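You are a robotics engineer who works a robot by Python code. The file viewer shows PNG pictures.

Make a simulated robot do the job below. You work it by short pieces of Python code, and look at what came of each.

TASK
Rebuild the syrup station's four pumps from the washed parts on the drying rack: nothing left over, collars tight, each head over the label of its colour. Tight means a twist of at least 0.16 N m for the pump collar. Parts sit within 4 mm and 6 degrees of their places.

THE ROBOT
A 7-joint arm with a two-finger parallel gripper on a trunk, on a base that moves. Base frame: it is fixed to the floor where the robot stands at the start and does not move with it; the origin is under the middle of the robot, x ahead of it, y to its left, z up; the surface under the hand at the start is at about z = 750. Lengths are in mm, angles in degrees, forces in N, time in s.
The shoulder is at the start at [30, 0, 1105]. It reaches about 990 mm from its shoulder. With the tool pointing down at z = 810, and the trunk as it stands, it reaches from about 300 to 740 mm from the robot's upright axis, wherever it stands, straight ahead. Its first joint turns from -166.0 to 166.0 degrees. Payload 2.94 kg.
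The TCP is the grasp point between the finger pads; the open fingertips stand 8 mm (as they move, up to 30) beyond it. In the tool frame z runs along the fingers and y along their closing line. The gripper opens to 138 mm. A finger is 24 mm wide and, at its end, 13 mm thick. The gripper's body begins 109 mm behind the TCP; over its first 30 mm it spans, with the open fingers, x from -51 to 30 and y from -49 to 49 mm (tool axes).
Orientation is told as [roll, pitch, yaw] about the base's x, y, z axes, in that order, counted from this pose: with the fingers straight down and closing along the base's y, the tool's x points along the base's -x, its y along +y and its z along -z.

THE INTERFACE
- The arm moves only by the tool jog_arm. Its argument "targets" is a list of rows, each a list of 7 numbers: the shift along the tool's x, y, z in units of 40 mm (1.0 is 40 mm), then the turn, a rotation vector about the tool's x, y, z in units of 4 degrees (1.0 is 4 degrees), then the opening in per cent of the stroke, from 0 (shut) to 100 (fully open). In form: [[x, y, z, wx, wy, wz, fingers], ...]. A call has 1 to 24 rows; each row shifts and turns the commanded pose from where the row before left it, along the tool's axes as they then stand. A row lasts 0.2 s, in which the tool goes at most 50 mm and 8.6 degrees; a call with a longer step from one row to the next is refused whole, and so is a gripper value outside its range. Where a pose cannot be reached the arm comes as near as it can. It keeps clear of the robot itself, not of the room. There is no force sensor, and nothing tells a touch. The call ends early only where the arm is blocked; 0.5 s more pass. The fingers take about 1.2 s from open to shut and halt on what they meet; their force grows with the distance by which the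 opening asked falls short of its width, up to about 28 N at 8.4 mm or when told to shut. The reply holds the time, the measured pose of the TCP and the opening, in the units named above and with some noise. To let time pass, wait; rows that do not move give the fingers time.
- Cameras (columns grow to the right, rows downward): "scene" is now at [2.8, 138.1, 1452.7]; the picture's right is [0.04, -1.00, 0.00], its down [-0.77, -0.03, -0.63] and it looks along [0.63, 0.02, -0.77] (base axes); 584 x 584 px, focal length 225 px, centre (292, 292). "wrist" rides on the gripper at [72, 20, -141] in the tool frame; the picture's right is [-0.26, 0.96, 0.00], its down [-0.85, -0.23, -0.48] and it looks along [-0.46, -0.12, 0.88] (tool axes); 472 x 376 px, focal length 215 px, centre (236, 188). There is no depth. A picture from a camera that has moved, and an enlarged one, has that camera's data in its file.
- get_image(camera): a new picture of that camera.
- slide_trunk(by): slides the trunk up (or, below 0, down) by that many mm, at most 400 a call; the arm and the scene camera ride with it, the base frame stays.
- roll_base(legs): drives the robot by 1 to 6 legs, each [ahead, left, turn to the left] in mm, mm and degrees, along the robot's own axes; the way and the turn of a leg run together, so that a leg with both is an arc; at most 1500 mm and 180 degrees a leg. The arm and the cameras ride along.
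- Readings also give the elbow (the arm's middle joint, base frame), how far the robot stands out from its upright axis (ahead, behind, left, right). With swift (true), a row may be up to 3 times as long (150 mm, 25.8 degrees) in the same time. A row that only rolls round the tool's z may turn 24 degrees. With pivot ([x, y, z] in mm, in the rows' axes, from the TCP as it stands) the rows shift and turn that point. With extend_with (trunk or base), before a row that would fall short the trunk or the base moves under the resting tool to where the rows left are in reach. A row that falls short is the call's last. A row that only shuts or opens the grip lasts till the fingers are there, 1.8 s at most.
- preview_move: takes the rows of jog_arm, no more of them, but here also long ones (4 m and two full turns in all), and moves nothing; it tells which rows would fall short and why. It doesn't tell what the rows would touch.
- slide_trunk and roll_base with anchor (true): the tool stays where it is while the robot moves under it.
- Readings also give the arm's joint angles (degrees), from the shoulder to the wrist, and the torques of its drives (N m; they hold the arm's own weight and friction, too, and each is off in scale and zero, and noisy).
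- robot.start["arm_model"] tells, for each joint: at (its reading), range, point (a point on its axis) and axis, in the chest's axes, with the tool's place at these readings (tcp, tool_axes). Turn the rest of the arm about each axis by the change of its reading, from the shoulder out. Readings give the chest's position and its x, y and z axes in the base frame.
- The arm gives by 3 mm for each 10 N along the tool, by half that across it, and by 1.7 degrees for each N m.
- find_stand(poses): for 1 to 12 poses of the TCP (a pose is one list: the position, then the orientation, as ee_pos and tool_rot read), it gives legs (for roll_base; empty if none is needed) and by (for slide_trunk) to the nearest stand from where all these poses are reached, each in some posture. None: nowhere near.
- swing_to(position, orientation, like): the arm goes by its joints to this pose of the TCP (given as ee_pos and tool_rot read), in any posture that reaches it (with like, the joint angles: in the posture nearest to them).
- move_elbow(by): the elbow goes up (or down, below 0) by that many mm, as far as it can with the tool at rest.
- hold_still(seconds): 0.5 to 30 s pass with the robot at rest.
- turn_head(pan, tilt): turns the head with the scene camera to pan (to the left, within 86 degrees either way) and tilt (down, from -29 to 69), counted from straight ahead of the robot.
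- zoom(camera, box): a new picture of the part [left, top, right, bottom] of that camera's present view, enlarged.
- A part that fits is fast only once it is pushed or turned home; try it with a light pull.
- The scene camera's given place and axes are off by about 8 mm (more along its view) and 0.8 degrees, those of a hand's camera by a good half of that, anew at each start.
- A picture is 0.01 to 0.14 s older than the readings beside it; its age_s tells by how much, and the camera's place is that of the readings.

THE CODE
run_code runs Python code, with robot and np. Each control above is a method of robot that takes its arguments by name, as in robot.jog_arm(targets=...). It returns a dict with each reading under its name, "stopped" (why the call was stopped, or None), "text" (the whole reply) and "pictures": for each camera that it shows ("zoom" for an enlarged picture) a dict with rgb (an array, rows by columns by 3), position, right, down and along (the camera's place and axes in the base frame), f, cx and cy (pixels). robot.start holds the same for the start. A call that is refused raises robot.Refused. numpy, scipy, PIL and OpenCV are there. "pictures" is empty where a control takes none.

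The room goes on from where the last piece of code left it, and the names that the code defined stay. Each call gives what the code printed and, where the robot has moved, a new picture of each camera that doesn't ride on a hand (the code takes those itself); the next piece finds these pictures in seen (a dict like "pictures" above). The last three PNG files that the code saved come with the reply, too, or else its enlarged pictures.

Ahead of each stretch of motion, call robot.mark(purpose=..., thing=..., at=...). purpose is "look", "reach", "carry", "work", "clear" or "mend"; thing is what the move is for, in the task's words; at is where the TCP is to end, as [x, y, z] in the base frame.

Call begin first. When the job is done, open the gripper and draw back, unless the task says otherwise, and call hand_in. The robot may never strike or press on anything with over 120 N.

Request:
begin()

```text
The code runs in /workdir/runs/start0.
t: 0.0
ee_pos: [407.7, 212.0, 1167.9]
tool_rot: [-0.1, -0.1, 0.1]
finger_gap: 138.0
joint angles: [2.6, 9.3, 36.6, 90.7, -5.6, 81.9, 34.4]
joint torques: [-0.45, -12.86, 0.59, -8.29, -0.09, 0.07, -0.1]
elbow: [120.6, 13.1, 1456.9]
trunk travel left (down, up): [-325.0, 129.0]
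robot x, y, heading: [1.0, 0.7, 0.0]
stands out: [459.0, 283.0, 305.0, 283.0]
chest position: [-0.9, -0.3, 1105.5]
chest axes: [[1.0, 0.0, 0.0], [0.0, 1.0, 0.0], [0.0, 0.0, 1.0]]
head pan, tilt: [2.2, 50.8]
at 0 s; pictures: scene
```

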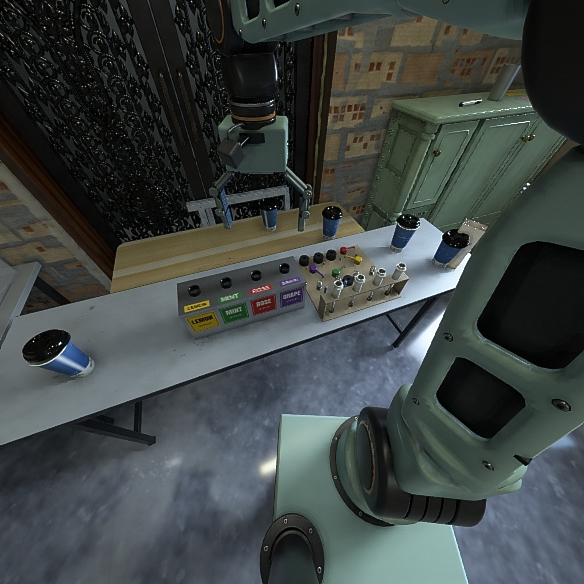

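```python
from PIL import Image
import json
print(robot.start.keys())
print(robot.start['text'])
print(robot.start['arm_model'])
def save(p,name,scale=1):
    im=Image.fromarray(np.asarray(p['rgb']).astype(np.uint8))
    if scale!=1: im=im.resize((int(im.width*scale),int(im.height*scale)),Image.LANCZOS)
    im.save(name)
def meta(p): return {k:v for k,v in p.items() if k!='rgb'}
r=robot.zoom(camera='scene',box=[295,225,425,355]); z1=r['pictures']['zoom']; print(meta(z1)); save(z1,'z1.png')
r=robot.zoom(camera='scene',box=[170,230,310,370]); z2=r['pictures']['zoom']; print(meta(z2)); save(z2,'z2.png')
r=robot.get_image(camera='wrist'); w=r['pictures']['wrist']; print(meta(w)); save(w,'w.png',2)
```

```text
dict_keys(['stopped', 'text', 't', 'ee_pos', 'tool_rot', 'finger_gap', 'joint angles', 'joint torques', 'elbow', 'trunk travel left (down, up)', 'robot x, y, heading', 'stands out', 'chest position', 'chest axes', 'head pan, tilt', 'pictures', 'arm_model'])
t: 0.0
ee_pos: [407.7, 212.0, 1167.9]
tool_rot: [-0.1, -0.1, 0.1]
finger_gap: 138.0
joint angles: [2.6, 9.3, 36.6, 90.7, -5.6, 81.9, 34.4]
joint torques: [-0.45, -12.86, 0.59, -8.29, -0.09, 0.07, -0.1]
elbow: [120.6, 13.1, 1456.9]
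trunk travel left (down, up): [-325.0, 129.0]
robot x, y, heading: [1.0, 0.7, 0.0]
stands out: [459.0, 283.0, 305.0, 283.0]
chest position: [-0.9, -0.3, 1105.5]
chest axes: [[1.0, 0.0, 0.0], [0.0, 1.0, 0.0], [0.0, 0.0, 1.0]]
head pan, tilt: [2.2, 50.8]
{'at': [2.61, 9.3, 36.6, 90.66, -5.59, 81.86, 34.43], 'range': [[-164.0, 164.0], [-84.0, 118.0], [-147.0, 147.0], [2.0, 147.0], [-164.0, 164.0], [-115.0, 115.0], [-172.0, 172.0]], 'point': [[30.0, 0.0, -140.0], [30.0, 0.0, 0.0], [47.4, -0.8, 106.6], [116.1, 16.5, 350.8], [213.4, 79.1, 368.7], [407.8, 212.3, 335.2], [407.8, 212.4, 265.2]], 'axis': [[0.0, 0.0, -1.0], [0.0455, 0.999, 0.0], [0.1614, -0.0073, 0.9869], [-0.5513, 0.8288, 0.0963], [0.8167, 0.5596, -0.1411], [-0.5653, 0.8249, 0.0], [0.0005, 0.0003, -1.0]], 'slides': [False, False, False, False, False, False, False], 'tcp': [407.9, 212.4, 63.2], 'tool_axes': [[-1.0, 0.0002, -0.0005], [0.0002, 1.0, 0.0003], [0.0005, 0.0003, -1.0]]}
{'position': array([   2.8,  138.1, 1452.7]), 'right': array([ 0.0381, -0.9993,  0.    ]), 'down': array([-0.774 , -0.0295, -0.6325]), 'along': array([ 0.632 ,  0.0241, -0.7746]), 'f': 1012.5, 'cx': -13.5, 'cy': 301.0, 'age_s': 0.023}
{'position': array([   2.8,  138.1, 1452.7]), 'right': array([ 0.0381, -0.9993,  0.    ]), 'down': array([-0.774 , -0.0295, -0.6325]), 'along': array([ 0.632 ,  0.0241, -0.7746]), 'f': 940.1, 'cx': 508.9, 'cy': 258.6, 'age_s': 0.023}
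{'position': array([ 334.9,  231.3, 1309.4]), 'right': array([ 2.627e-01,  9.649e-01, -2.000e-04]), 'down': array([ 0.8486, -0.2309,  0.4759]), 'along': array([ 0.4592, -0.1252, -0.8795]), 'f': 215.4, 'cx': 236.0, 'cy': 188.0, 'age_s': 0.017}
at 0 s; pictures: z1.png, z2.png, w.png
```

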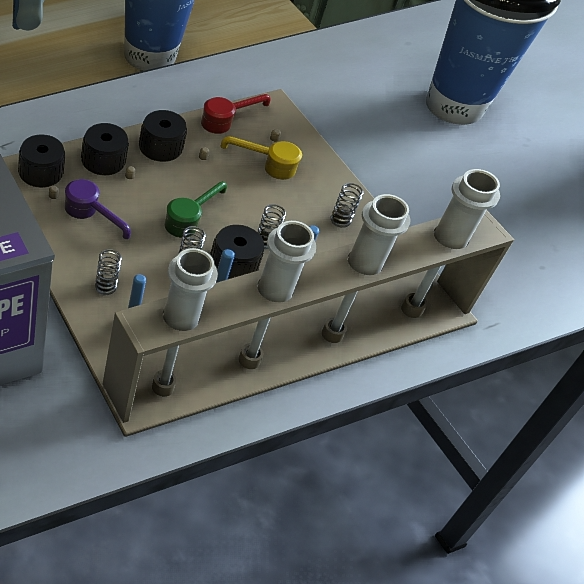

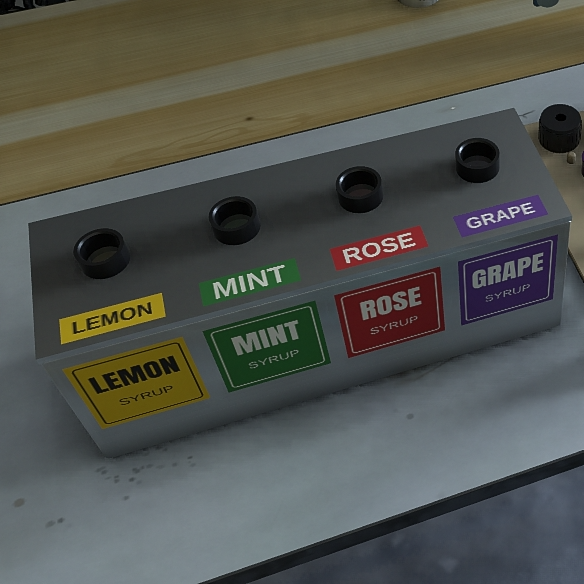

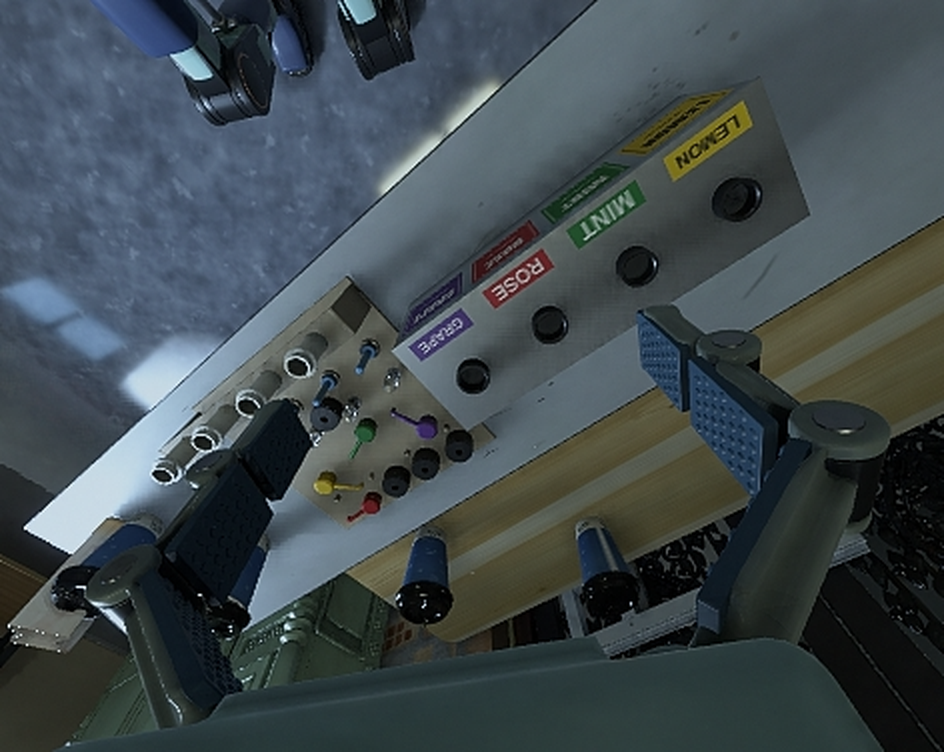

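```python
r=robot.zoom(camera='scene',box=[297,238,372,313]); z3=r['pictures']['zoom']; print(meta(z3)); save(z3,'z3.png',2)
r=robot.zoom(camera='scene',box=[315,255,415,325]); z4=r['pictures']['zoom']; print(meta(z4)); save(z4,'z4.png',2)
r=robot.zoom(camera='wrist',box=[135,155,250,270]); z5=r['pictures']['zoom']; print(meta(z5)); save(z5,'z5.png',2)
print(z5['rgb'].shape,z4['rgb'].shape)
```

```text
{'position': array([   2.8,  138.1, 1452.7]), 'right': array([ 0.0381, -0.9993,  0.    ]), 'down': array([-0.774 , -0.0295, -0.6325]), 'along': array([ 0.632 ,  0.0241, -0.7746]), 'f': 1754.9, 'cx': -38.9, 'cy': 420.5, 'age_s': 0.023}
{'position': array([   2.8,  138.1, 1452.7]), 'right': array([ 0.0381, -0.9993,  0.    ]), 'down': array([-0.774 , -0.0295, -0.6325]), 'along': array([ 0.632 ,  0.0241, -0.7746]), 'f': 1316.2, 'cx': -134.3, 'cy': 303.7, 'age_s': 0.023}
{'position': array([ 334.9,  231.3, 1309.4]), 'right': array([ 2.627e-01,  9.649e-01, -2.000e-04]), 'down': array([ 0.8486, -0.2309,  0.4759]), 'along': array([ 0.4592, -0.1252, -0.8795]), 'f': 704.2, 'cx': 378.2, 'cy': 107.9, 'age_s': 0.017}
(376, 472, 3) (584, 584, 3)
at 0 s; pictures: z3.png, z4.png, z5.png
```

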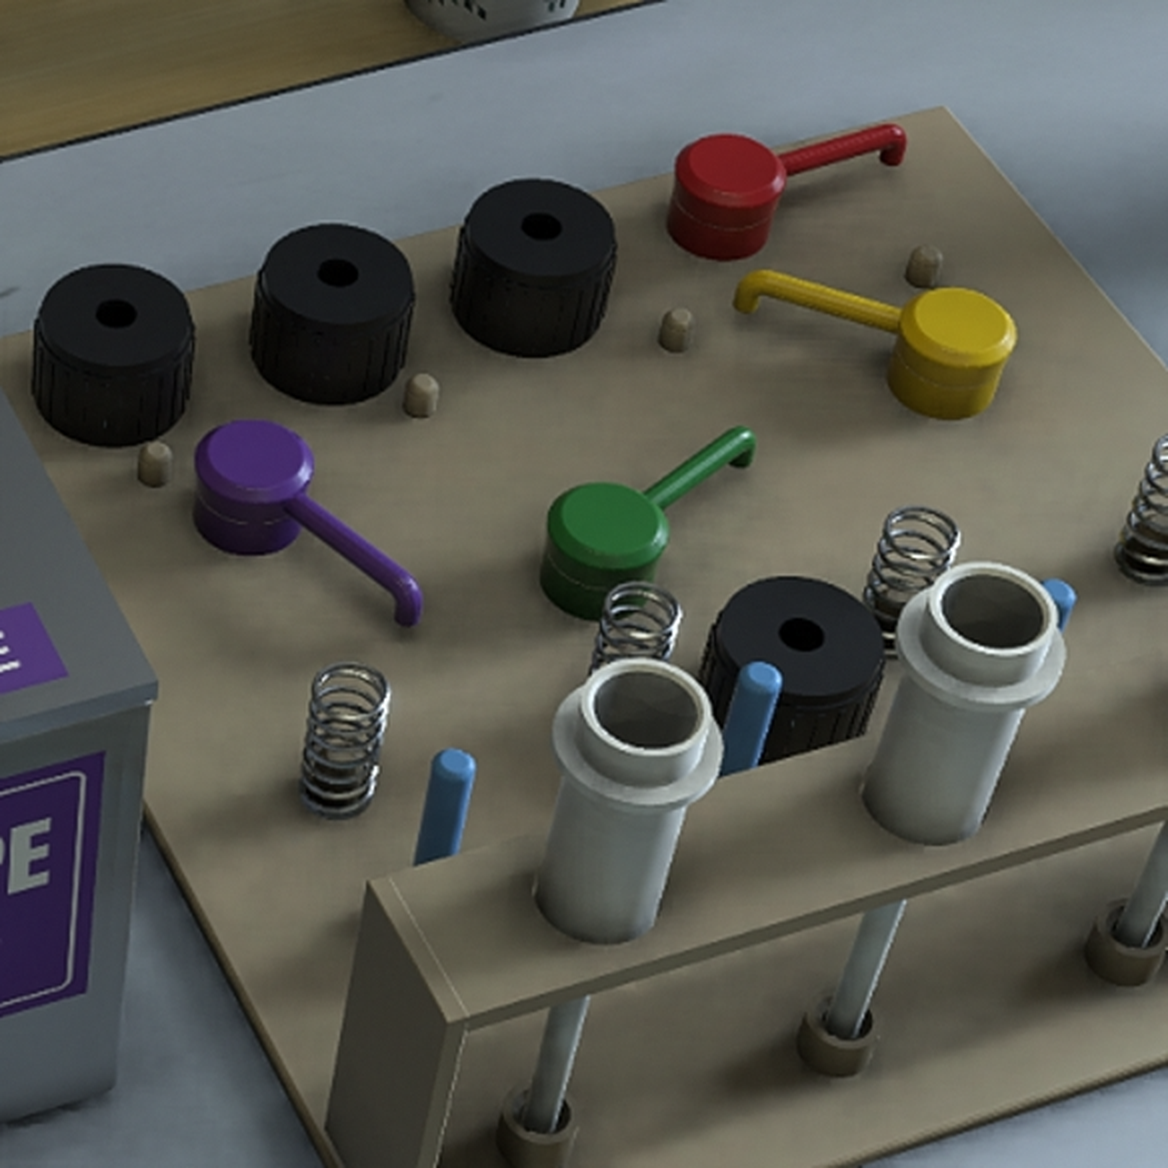

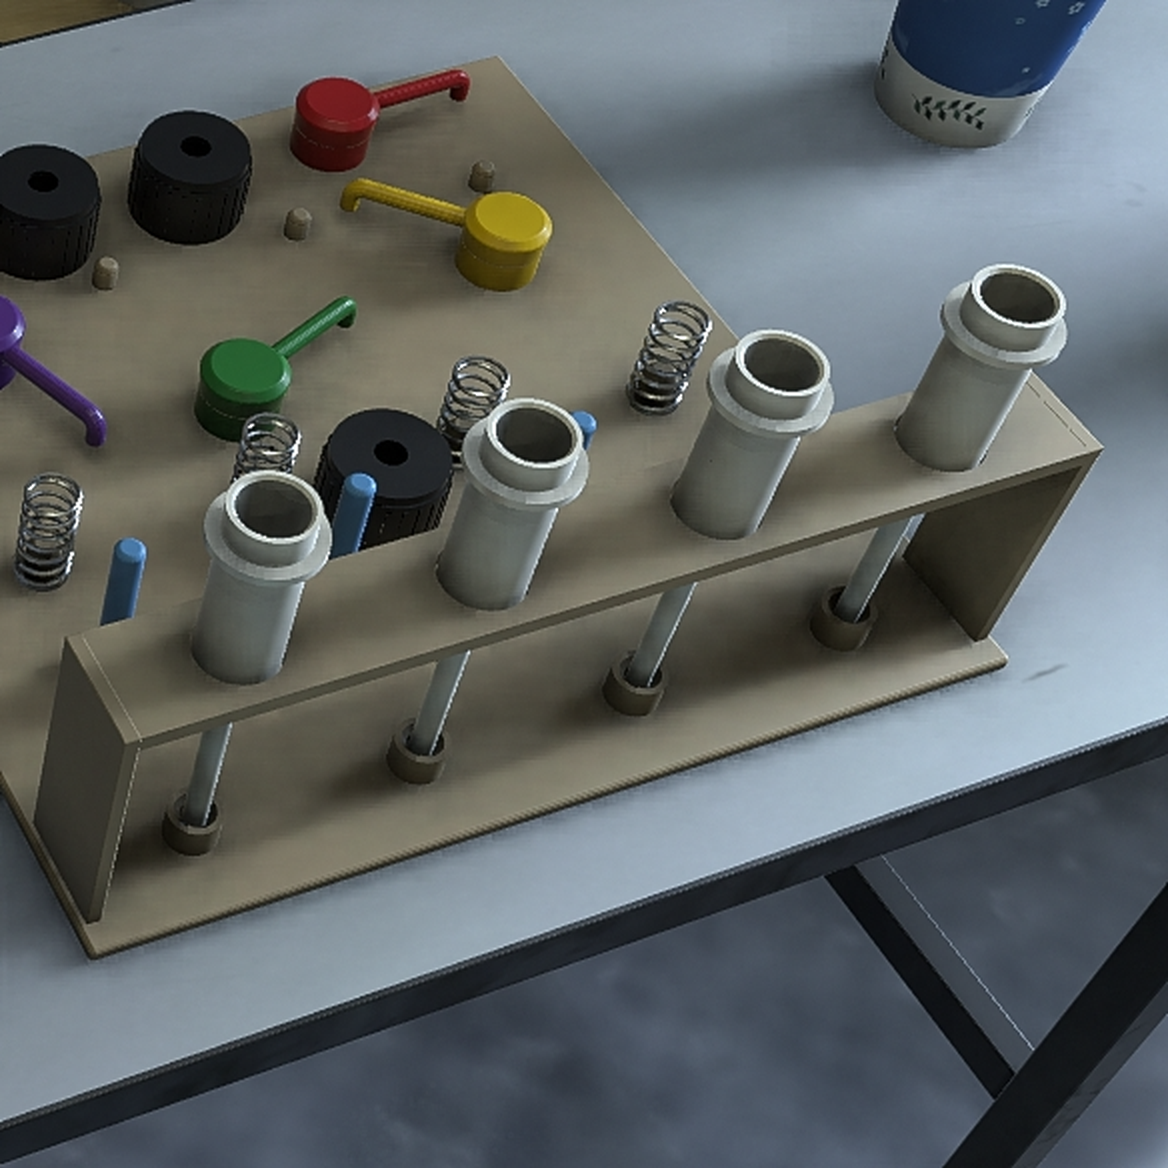

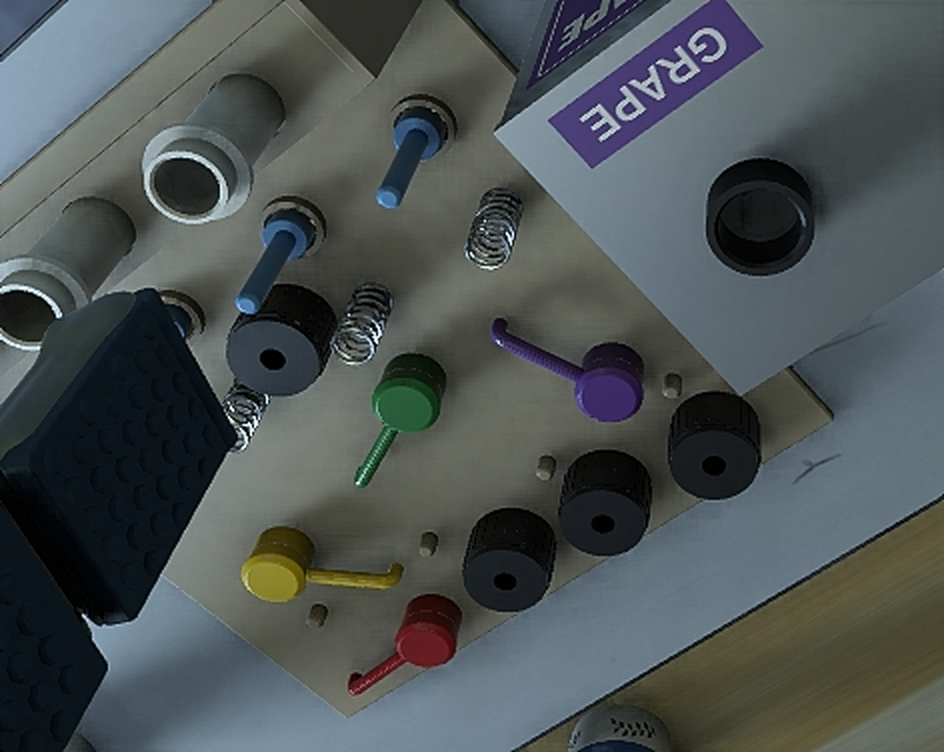

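```python
import cv2, pickle
from scipy.spatial.transform import Rotation as Rot
from scipy.optimize import least_squares
np.set_printoptions(precision=2,suppress=True,linewidth=160)
SZ={'scene':(584,584),'wrist':(472,376)}
def mosaic(cam,box,S=6):
    W,H=SZ[cam]
    l,t,r_,b=[int(v) for v in box]
    l=max(l,0);t=max(t,0);r_=min(r_,W);b=min(b,H)
    tw,th=W/S,H/S
    out=np.zeros((int((b-t)*S),int((r_-l)*S),3),np.uint8)
    m=None
    nx=int(np.ceil((r_-l)/(tw-2))); ny=int(np.ceil((b-t)/(th-2)))
    for j in range(ny):
        for i in range(nx):
            x0=min(max(l+i*(tw-2)-0.5,0),W-tw); y0=min(max(t+j*(th-2)-0.5,0),H-th)
            p=robot.zoom(camera=cam,box=[x0,y0,x0+tw,y0+th])['pictures']['zoom']
            f0={'scene':225.38,'wrist':215.4}[cam]
            s=p['f']/f0
            # zoom px -> mosaic px
            k=S/s
            cxm=(W/2-l)*S; cym=(H/2-t)*S
            M=np.array([[k,0,cxm-k*p['cx']+0.5*k-0.5],[0,k,cym-k*p['cy']+0.5*k-0.5]])
            im=cv2.warpAffine(np.asarray(p['rgb']).astype(np.uint8),M,(out.shape[1],out.shape[0]),flags=cv2.INTER_CUBIC,borderMode=cv2.BORDER_REPLICATE)
            mk=cv2.warpAffine(np.ones((H,W),np.uint8),M,(out.shape[1],out.shape[0]),flags=cv2.INTER_NEAREST)
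            out[mk>0]=im[mk>0]
            if m is None:
                m=dict(position=np.array(p['position']),right=np.array(p['right']),down=np.array(p['down']),along=np.array(p['along']),f=f0*S,cx=cxm,cy=cym,cam=cam)
    m['rgb']=out
    return m
def crop(m,box,name,scale=1,grid=50,gamma=1.0,marks=None):
    l,t,r_,b=[int(v) for v in box]
    l=max(l,0);t=max(t,0)
    im=m['rgb'][t:b,l:r_].copy()
    if gamma!=1: im=(255*(im/255.)**gamma).astype(np.uint8)
    im=cv2.resize(im,None,fx=scale,fy=scale,interpolation=cv2.INTER_CUBIC)
    if grid:
        for x in range((l//grid+1)*grid,r_,grid):
            X=int((x-l)*scale); cv2.line(im,(X,0),(X,8),(255,255,0),1); cv2.putText(im,str(x),(X-12,20),0,0.35,(255,255,0),1)
        for y in range((t//grid+1)*grid,b,grid):
            Y=int((y-t)*scale); cv2.line(im,(0,Y),(8,Y),(255,255,0),1); cv2.putText(im,str(y),(10,Y+4),0,0.35,(255,255,0),1)
    if marks is not None:
        for q in marks:
            q=np.atleast_2d(q)
            for u in q:
                cv2.circle(im,(int(round(((u[0]-l)*scale-0.5)*16)),int(round(((u[1]-t)*scale-0.5)*16))),14,(255,0,255),-1,cv2.LINE_AA,4)
    Image.fromarray(im).save(name)
S0=mosaic('scene',[165,225,425,345]); W0=mosaic('wrist',[60,30,420,275])
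print(S0['rgb'].shape,W0['rgb'].shape, meta(S0),meta(W0))
save(S0,'S0.png'); save(W0,'W0.png')
print(robot.hold_still.__doc__)
```

```text
(720, 1560, 3) (1470, 2160, 3) {'position': array([   2.8,  138.1, 1452.7]), 'right': array([ 0.04, -1.  ,  0.  ]), 'down': array([-0.77, -0.03, -0.63]), 'along': array([ 0.63,  0.02, -0.77]), 'f': 1352.28, 'cx': 762.0, 'cy': 402.0, 'cam': 'scene'} {'position': array([ 334.9,  231.3, 1309.4]), 'right': array([ 0.26,  0.96, -0.  ]), 'down': array([ 0.85, -0.23,  0.48]), 'along': array([ 0.46, -0.13, -0.88]), 'f': 1292.4, 'cx': 1056.0, 'cy': 948.0, 'cam': 'wrist'}
None
at 0 s; pictures: S0.png
```

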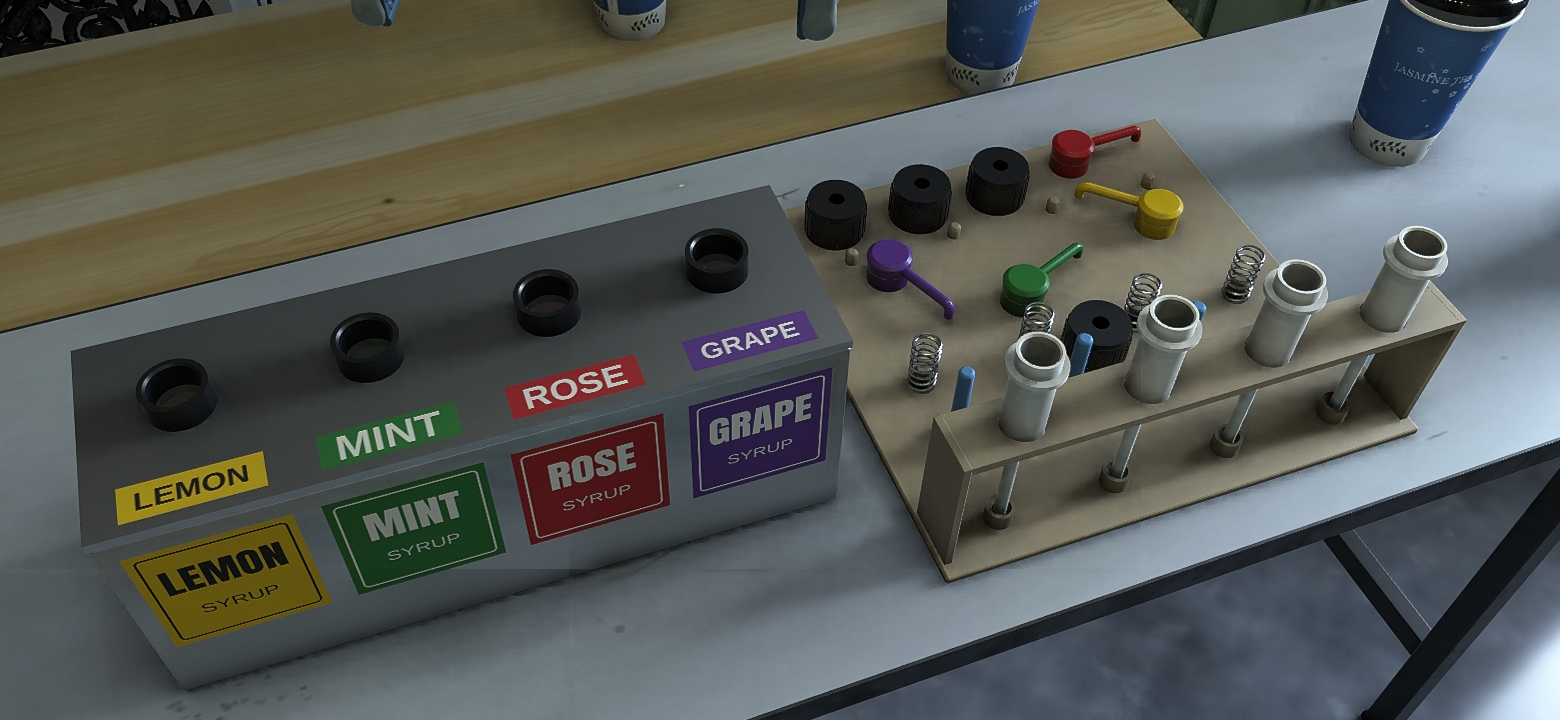

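```python
crop(W0,[0,600,1200,1470],'a.png',1.2,gamma=0.8)
crop(W0,[750,0,2160,1200],'b.png',1.0,gamma=0.8)
crop(S0,[780,100,1480,600],'c.png',2.2,gamma=0.8)
```

```text
at 0 s; pictures: a.png, b.png, c.png
```

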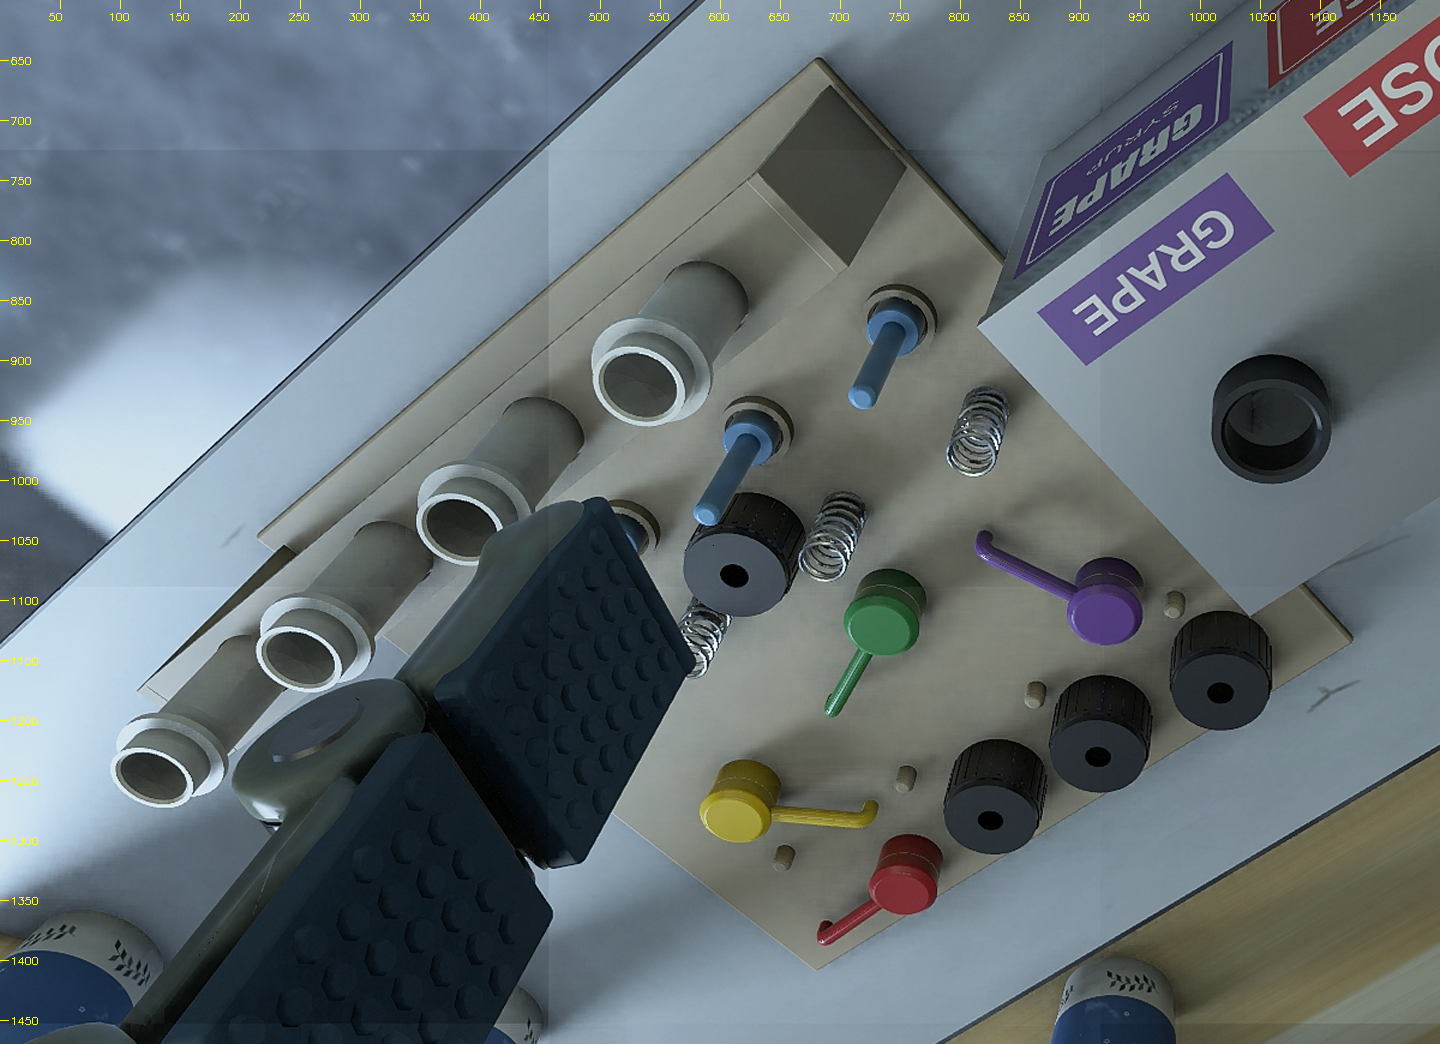

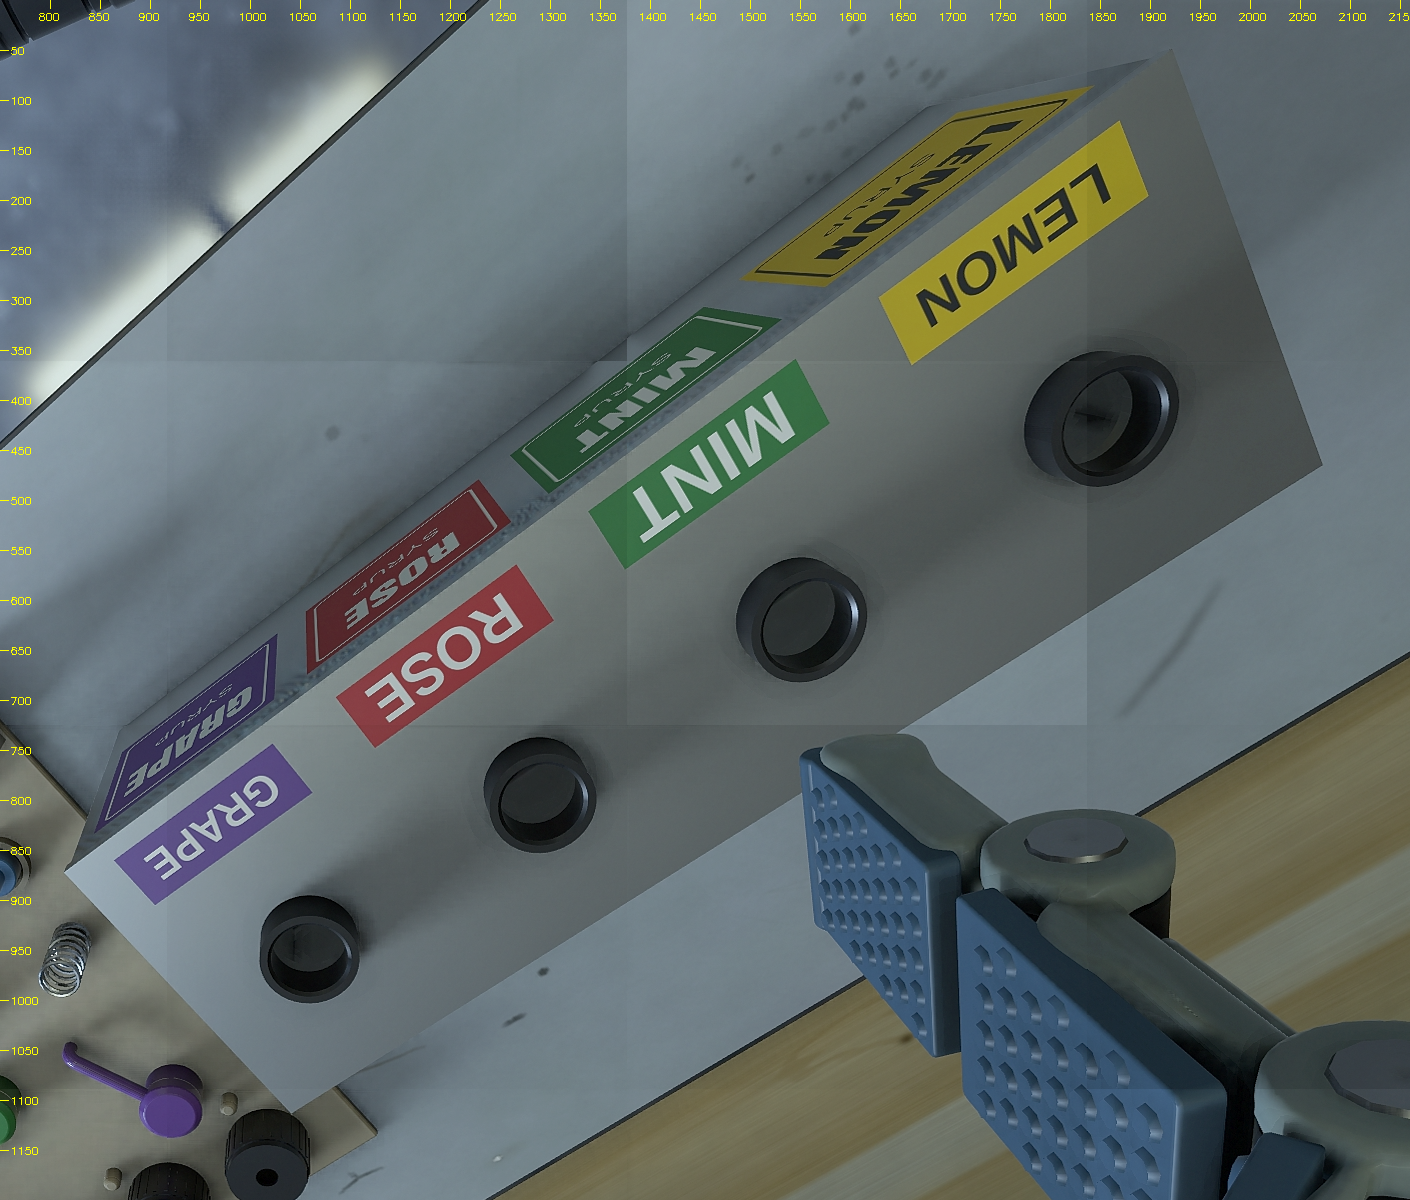

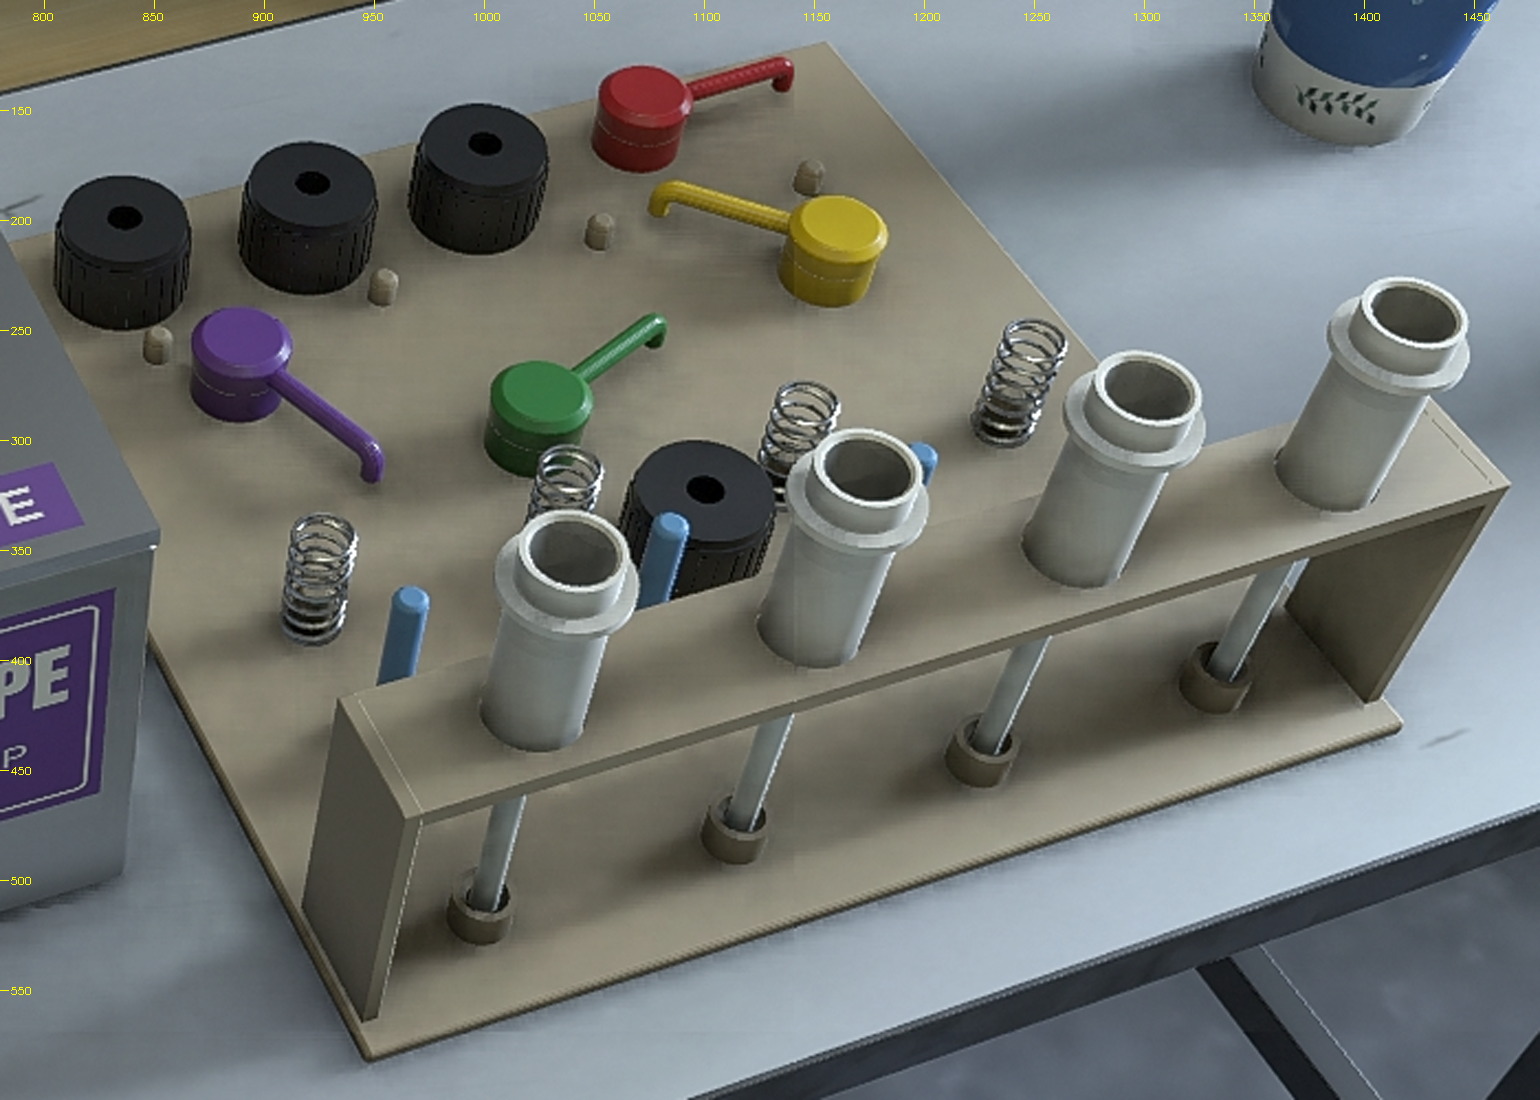

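```python
def ray(m,u):
    d=m['along']+m['right']*(u[0]-m['cx'])/m['f']+m['down']*(u[1]-m['cy'])/m['f']
    return np.array(m['position'],float),d/np.linalg.norm(d)
def proj(m,P):
    P=np.asarray(P,float); q=P-m['position']
    z=q@m['along']
    return np.stack([m['cx']+m['f']*(q@m['right'])/z,m['cy']+m['f']*(q@m['down'])/z],-1)
def onz(m,u,z):
    o,d=ray(m,u); return o+d*(z-o[2])/d[2]
def tri(obs):
    A=np.zeros((3,3));b=np.zeros(3)
    for m,u in obs:
        o,d=ray(m,u); M=np.eye(3)-np.outer(d,d); A+=M;b+=M@o
    P=np.linalg.solve(A,b)
    return P,[float(np.linalg.norm(np.cross(P-ray(m,u)[0],ray(m,u)[1]))) for m,u in obs]
C0={'c1':((836.4,198.6),(1016.7,1176.7)),'c2':((921.8,183.2),(915,1230.8)),'c3':((1000.5,165.5),(825,1283.3)),'c4':((1100.5,322.7),(611.7,1079.2)),
'b1':((1040,350),(535,921.7)),'b2':((1174.5,311.8),(385.8,1040.8)),'b3':((1301.8,276.4),(249.2,1148.3)),'b4':((1423.2,241.8),(126.7,1247.5)),
'p1':((966.4,371.4),(717.5,931.7)),'p2':((1085,337.7),(587.5,1029.2)),
'hP':((889.5,254.1),(920.8,1114.2)),'hG':((1025.5,278.6),(734.2,1123.3)),'hY':((1160.9,203.2),(611.7,1280.8)),'hR':((1073.2,142.3),(751.7,1341.7)),
's1':((927.7,344.1),(810,979.2)),'rackFR':((1156.4,119),(680.8,1407.5)),'rackNL':((948.2,579.5),(682.5,650)),
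'shNL':((965.5,472.7),(630.8,744.2)),'shFL':((935,417.7),(708.3,821.7)),
'stNR':((851,345),(815,871)),'stFR':((771,185),(1042,1113)),'stFL':((71,351),(2072,465)),'stNL':((80,546),(1921,49)),
'L1':((115,490),(1898,195)),'L2':((263,452),(1662,365)),'L3':((268,486),(1629,297)),'L4':((118,525),(1870,121)),
'nY':((173,383),(1869,416)),'nG':((365,337),(1560,627)),'nR':((545,293),(1293,803)),'nP':((717,251),(1060,960))}
for k,(a,b) in C0.items():
    P,e=tri([(S0,a),(W0,b)]); print(k,P,np.round(e,1))
G0=mosaic('scene',[200,95,325,240],S=6); save(G0,'a.png')
```

```text
c1 [704.39 112.21 819.  ] [1.6 1.6]
c2 [727.87  52.57 813.8 ] [1. 1.]
c3 [751.8  -4.3 810.6] [0.4 0.4]
c4 [612.86 -61.88 799.45] [1.6 1.6]
b1 [482.03   8.24 917.38] [1.6 1.6]
b2 [513.03 -66.77 916.02] [0.7 0.7]
b3 [ 543.33 -141.7   915.16] [0.5 0.5]
b4 [ 574.89 -217.23  913.77] [0.2 0.2]
p1 [535.8   33.68 836.93] [2.6 2.6]
p2 [566.36 -39.99 835.62] [1.7 1.7]
hP [667.73  74.93 803.41] [2. 2.]
hG [653.4  -16.58 797.41] [1.5 1.5]
hY [ 733.64 -119.17  795.1 ] [0.4 0.4]
hR [787.97 -60.83 802.58] [0.5 0.5]
s1 [580.25  52.78 810.55] [2.4 2.4]
rackFR [ 852.2  -137.13  773.99] [1. 1.]
rackNL [437.17  40.27 760.98] [3.6 3.6]
shNL [446.98  40.93 855.16] [3. 3.]
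shFL [482.66  56.83 857.48] [2.4 2.4]
stNR [491.95 105.69 907.57] [3.6 3.6]
stFR [601.38 154.41 921.37] [1.6 1.6]
stFL [470.85 520.75 900.58] [9.3 9.3]
stNL [349.4  472.44 899.33] [9.1 9.1]
L1 [382.69 467.09 899.73] [8.7 8.7]
L2 [408.31 399.74 902.71] [7.7 7.7]
L3 [387.88 391.77 902.18] [7.7 7.7]
L4 [362.62 459.18 899.12] [8.4 8.4]
nY [433.79 447.1  923.24] [7.7 7.7]
nG [468.91 356.83 925.7 ] [6.8 6.8]
nR [499.55 267.56 932.56] [5.2 5.2]
nP [534.46 180.45 932.96] [2.9 2.9]
at 0 s; pictures: a.png
```

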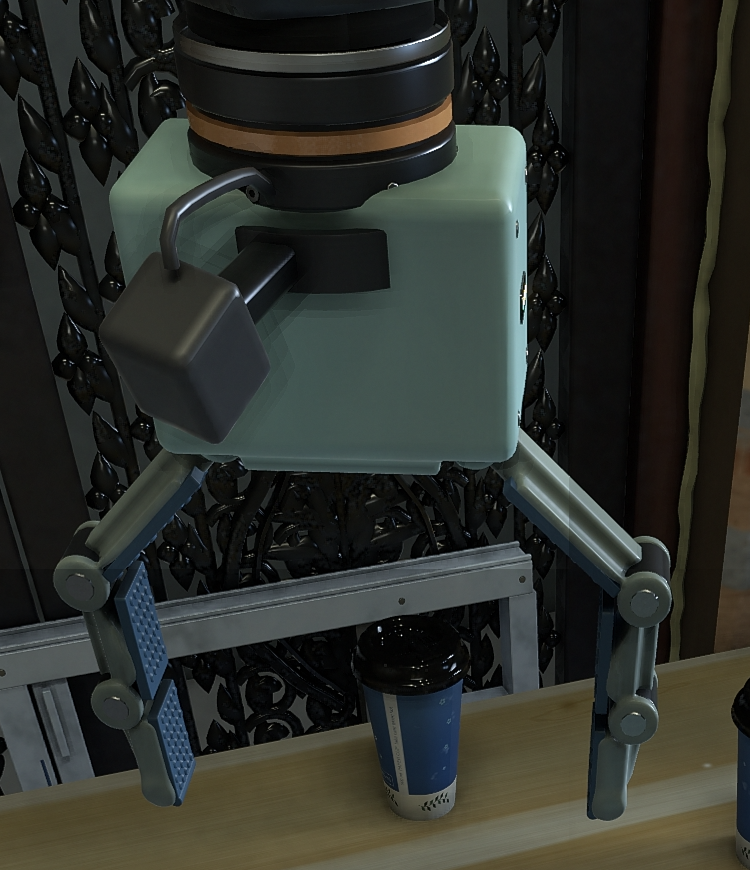

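```python
R0=np.diag([-1.,1,-1])
def Rtool(rpy): return Rot.from_euler('xyz',rpy,degrees=True).as_matrix()@R0
def camR(m): 
    R=np.stack([m['right'],m['down'],m['along']],1); U,_,V=np.linalg.svd(R); return U@V
def corr(m,d,extra=None):
    # d: 3 translation (camera axes, mm) + 3 rotation (deg, camera axes)
    R=camR(m); p=np.array(m['position'],float)+R@d[:3]; R2=R@Rot.from_rotvec(np.radians(d[3:6])).as_matrix()
    if extra is not None:
        p=p+extra[:3]; R2=Rot.from_rotvec(np.radians(extra[3:6])).as_matrix()@R2
    o=dict(m); o.update(position=p,right=R2[:,0],down=R2[:,1],along=R2[:,2]); return o
VIEWS={'S0':S0,'W0':W0}
OBS=[]
for k,(a,b) in C0.items():
    s=2.5 if k[0] in 'nsr' else 1.2
    OBS+= [('S0',k,a,s),('W0',k,b,s)]
ZG={'st':['stNR','stFR','stFL','stNL','L1','L2','L3','L4'],'b':['b1','b2','b3','b4'],'c':['c1','c2','c3','c4'],'h':['hP','hG','hY','hR'],'n':['nY','nG','nR','nP'],'p':['p1','p2'],'sh':['shNL','shFL'],'rk':['rackFR','rackNL']}
def BA(verbose=True):
    names=sorted({o[1] for o in OBS}); names=[n for n in names if sum(o[1]==n for o in OBS)>=2]
    P0=np.array([tri([(VIEWS[o[0]],o[2]) for o in OBS if o[1]==n])[0] for n in names]); ix={n:i for i,n in enumerate(names)}
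    def un(x): return {'scene':x[:6],'wrist':x[6:12]},x[12:].reshape(-1,3)
    def res(x):
        D,P=un(x); V={k:corr(m,D[m['cam']]) for k,m in VIEWS.items()}
        r=[(proj(V[v],P[ix[n]])-u)/s for v,n,u,s in OBS if n in ix]
        r.append(x[:6]/np.array([4,4,7,.5,.5,.5])); r.append(x[6:12]/np.array([2.5,2.5,4,.3,.3,.3]))
        for g in ZG.values():
            z=np.array([P[ix[n],2] for n in g if n in ix]); r.append((z-z.mean())/0.3)
        return np.concatenate(r)
    s=least_squares(res,np.r_[np.zeros(12),P0.ravel()],loss='soft_l1',f_scale=2)
    D,P=un(s.x)
    if verbose: print(D,np.sqrt(np.mean(s.fun**2)))
    return D,{n:P[ix[n]] for n in names}
D,PT=BA()
for k,v in PT.items(): print(k,v)
Sf=corr(robot.start['pictures']['scene'],D['scene'])
for u in [(0,445),(200,378),(400,311),(450,293)]: print('edge',onz(Sf,u,750))
for u in [(155,441),(75,424),(394,346),(436,297)]: print('foot',onz(Sf,u,10))
for z in (300,400,500): print('base corner',onz(Sf,(281,415),z))
```

```text
{'scene': array([ 2.73,  1.74,  5.29, -0.35,  0.58, -0.42]), 'wrist': array([ 1.02,  0.26, -2.38, -0.04,  0.07,  0.13])} 0.29409965334137056
L1 [385.18 468.25 886.09]
L2 [412.65 401.1  886.06]
L3 [391.39 392.66 886.08]
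L4 [364.49 460.01 886.1 ]
b1 [490.05  -2.97 899.57]
b2 [521.42 -79.93 899.57]
b3 [ 552.31 -156.92  899.61]
b4 [ 584.04 -233.79  899.62]
c1 [743.65 100.18 771.25]
c2 [764.16  37.06 771.23]
c3 [786.65 -22.73 771.24]
c4 [630.18 -79.01 771.24]
hG [676.53 -33.5  763.87]
hP [696.6   61.79 763.85]
hR [823.99 -82.5  763.88]
hY [ 759.35 -140.56  763.87]
nG [478.03 358.94 904.6 ]
nP [552.19 175.02 904.6 ]
nR [514.6  267.04 904.61]
nY [439.55 451.43 904.64]
p1 [549.18  21.24 810.66]
p2 [580.38 -55.26 810.67]
rackFR [ 889.03 -162.04  736.76]
rackNL [443.78  29.45 736.76]
s1 [598.52  40.06 778.58]
shFL [492.11  46.4  834.47]
shNL [453.93  30.38 834.47]
stFL [475.64 523.23 886.08]
stFR [628.39 146.83 886.08]
stNL [350.99 473.25 886.09]
stNR [502.59  96.96 886.07]
edge [ 34.28 868.84 750.  ]
edge [220.2  413.41 750.  ]
edge [ 495.14 -260.09  750.  ]
edge [ 592.27 -484.65  750.  ]
foot [113.76 849.88  10.  ]
foot [ 174.11 1320.13   10.  ]
foot [ 718.63 -560.87   10.  ]
foot [ 1167.48 -1010.59    10.  ]
base corner [211.12 178.92 300.  ]
base corner [193.15 175.14 400.  ]
base corner [175.18 171.35 500.  ]
at 0 s; pictures: none, as the robot has not moved
```

```python
poses=[[815,-78,785,0,0,22],[780,-20,795,0,0,22],[740,103,795,0,0,22],[488,0,925,0,0,22],[488,0,1100,0,0,22],[580,-228,925,0,0,22],[580,-228,1100,0,0,22],[438,450,1130,0,0,22],[438,450,940,0,0,22],[548,177,1130,0,0,22],[545,25,830,0,0,22]]
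r=robot.find_stand(poses=poses); print(r['text'])
import inspect
print([a for a in dir(robot) if not a.startswith('_')])
```

```text
legs: [[225.0, 75.0, 0.0], [0.0, 0.0, 15.0]]
by: -100.0
['Refused', 'start']
at 0 s; pictures: scene
```

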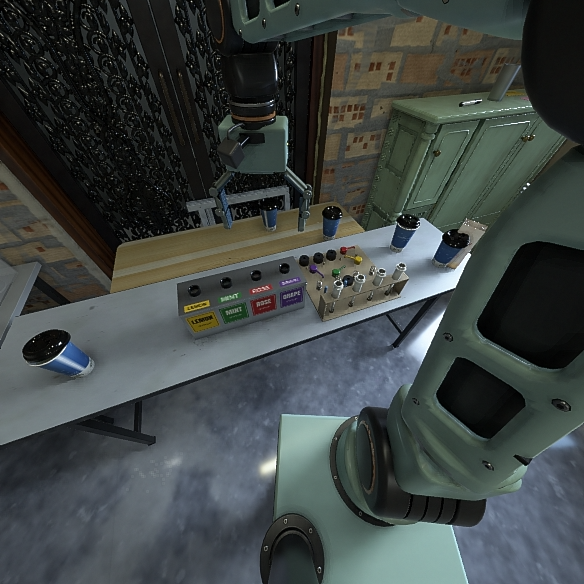

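```python
for dx,dy in [(110,0),(130,0),(150,0),(150,40),(170,40),(190,40)]:
    r=robot.find_stand(poses=[[p[0]-dx,p[1]-dy]+p[2:] for p in poses]); print(dx,dy,r['legs'],r['by'])
for p in poses:
    r=robot.find_stand(poses=[[p[0]-130,p[1]]+p[2:]]); print(p,r['legs'],r['by'])
```

```text
110 0 [[150.0, 75.0, 0.0]] -100.0
130 0 [[75.0, 0.0, 0.0]] 0.0
150 0 [[75.0, 75.0, 0.0]] -100.0
150 40 [[75.0, 0.0, 0.0]] -100.0
170 40 [] 0.0
190 40 [] 0.0
[815, -78, 785, 0, 0, 22] [[150.0, 0.0, 0.0]] 0.0
[780, -20, 795, 0, 0, 22] [[75.0, 0.0, 0.0]] 0.0
[740, 103, 795, 0, 0, 22] [[75.0, 0.0, 0.0]] 0.0
[488, 0, 925, 0, 0, 22] [] 0.0
[488, 0, 1100, 0, 0, 22] [] 0.0
[580, -228, 925, 0, 0, 22] [] 0.0
[580, -228, 1100, 0, 0, 22] [] 0.0
[438, 450, 1130, 0, 0, 22] [] 100.0
[438, 450, 940, 0, 0, 22] [] 0.0
[548, 177, 1130, 0, 0, 22] [] 0.0
[545, 25, 830, 0, 0, 22] [] 0.0
at 0 s; pictures: scene
```

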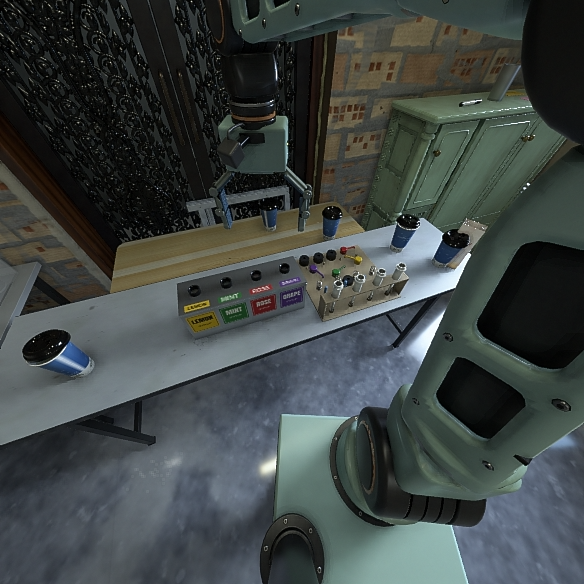

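```python
r=robot.zoom(camera='wrist',box=[40,0,280,130]); p=r['pictures']['zoom']; crop(p,[0,0,472,376],'a.png',2,gamma=0.7); pw=p
r=robot.zoom(camera='scene',box=[240,364,460,584]); p=r['pictures']['zoom']; crop(p,[0,0,584,584],'b.png',1.5,gamma=0.8)
for z in (100,300,500,700,800,900,950): print(z,onz(Sf,(281,415),z),onz(Sf,(358,417),z),onz(Sf,(330,470),z),onz(corr(robot.start['pictures']['scene'],D['scene']),(273,584),z))
for z in (0,100,300,700): print(z,onz(w,(115,62),z),onz(w,(185,40),z))
```

```text
100 [247.06 186.5  100.  ] [ 253.84 -223.61  100.  ] [ 26.03 -59.2  100.  ] [-318.98  177.99  100.  ]
300 [211.12 178.92 300.  ] [ 216.89 -170.31  300.  ] [ 22.9  -30.31 300.  ] [-270.91  171.68  300.  ]
500 [175.18 171.35 500.  ] [ 179.94 -117.02  500.  ] [ 19.76  -1.42 500.  ] [-222.83  165.37  500.  ]
700 [139.24 163.77 700.  ] [143.   -63.73 700.  ] [ 16.63  27.47 700.  ] [-174.76  159.05  700.  ]
800 [121.27 159.98 800.  ] [124.52 -37.08 800.  ] [ 15.06  41.92 800.  ] [-150.73  155.89  800.  ]
900 [103.3  156.19 900.  ] [106.05 -10.44 900.  ] [ 13.49  56.36 900.  ] [-126.69  152.74  900.  ]
950 [ 94.31 154.3  950.  ] [ 96.81   2.89 950.  ] [ 12.71  63.59 950.  ] [-114.67  151.16  950.  ]
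0 [ 125.94 -370.56    0.  ] [132.95  19.65   0.  ]
100 [ 141.89 -324.59  100.  ] [148.38  35.81 100.  ]
300 [ 173.81 -232.66  300.  ] [179.22  68.14 300.  ]
700 [237.65 -48.81 700.  ] [240.91 132.8  700.  ]
at 0 s; pictures: a.png, b.png
```

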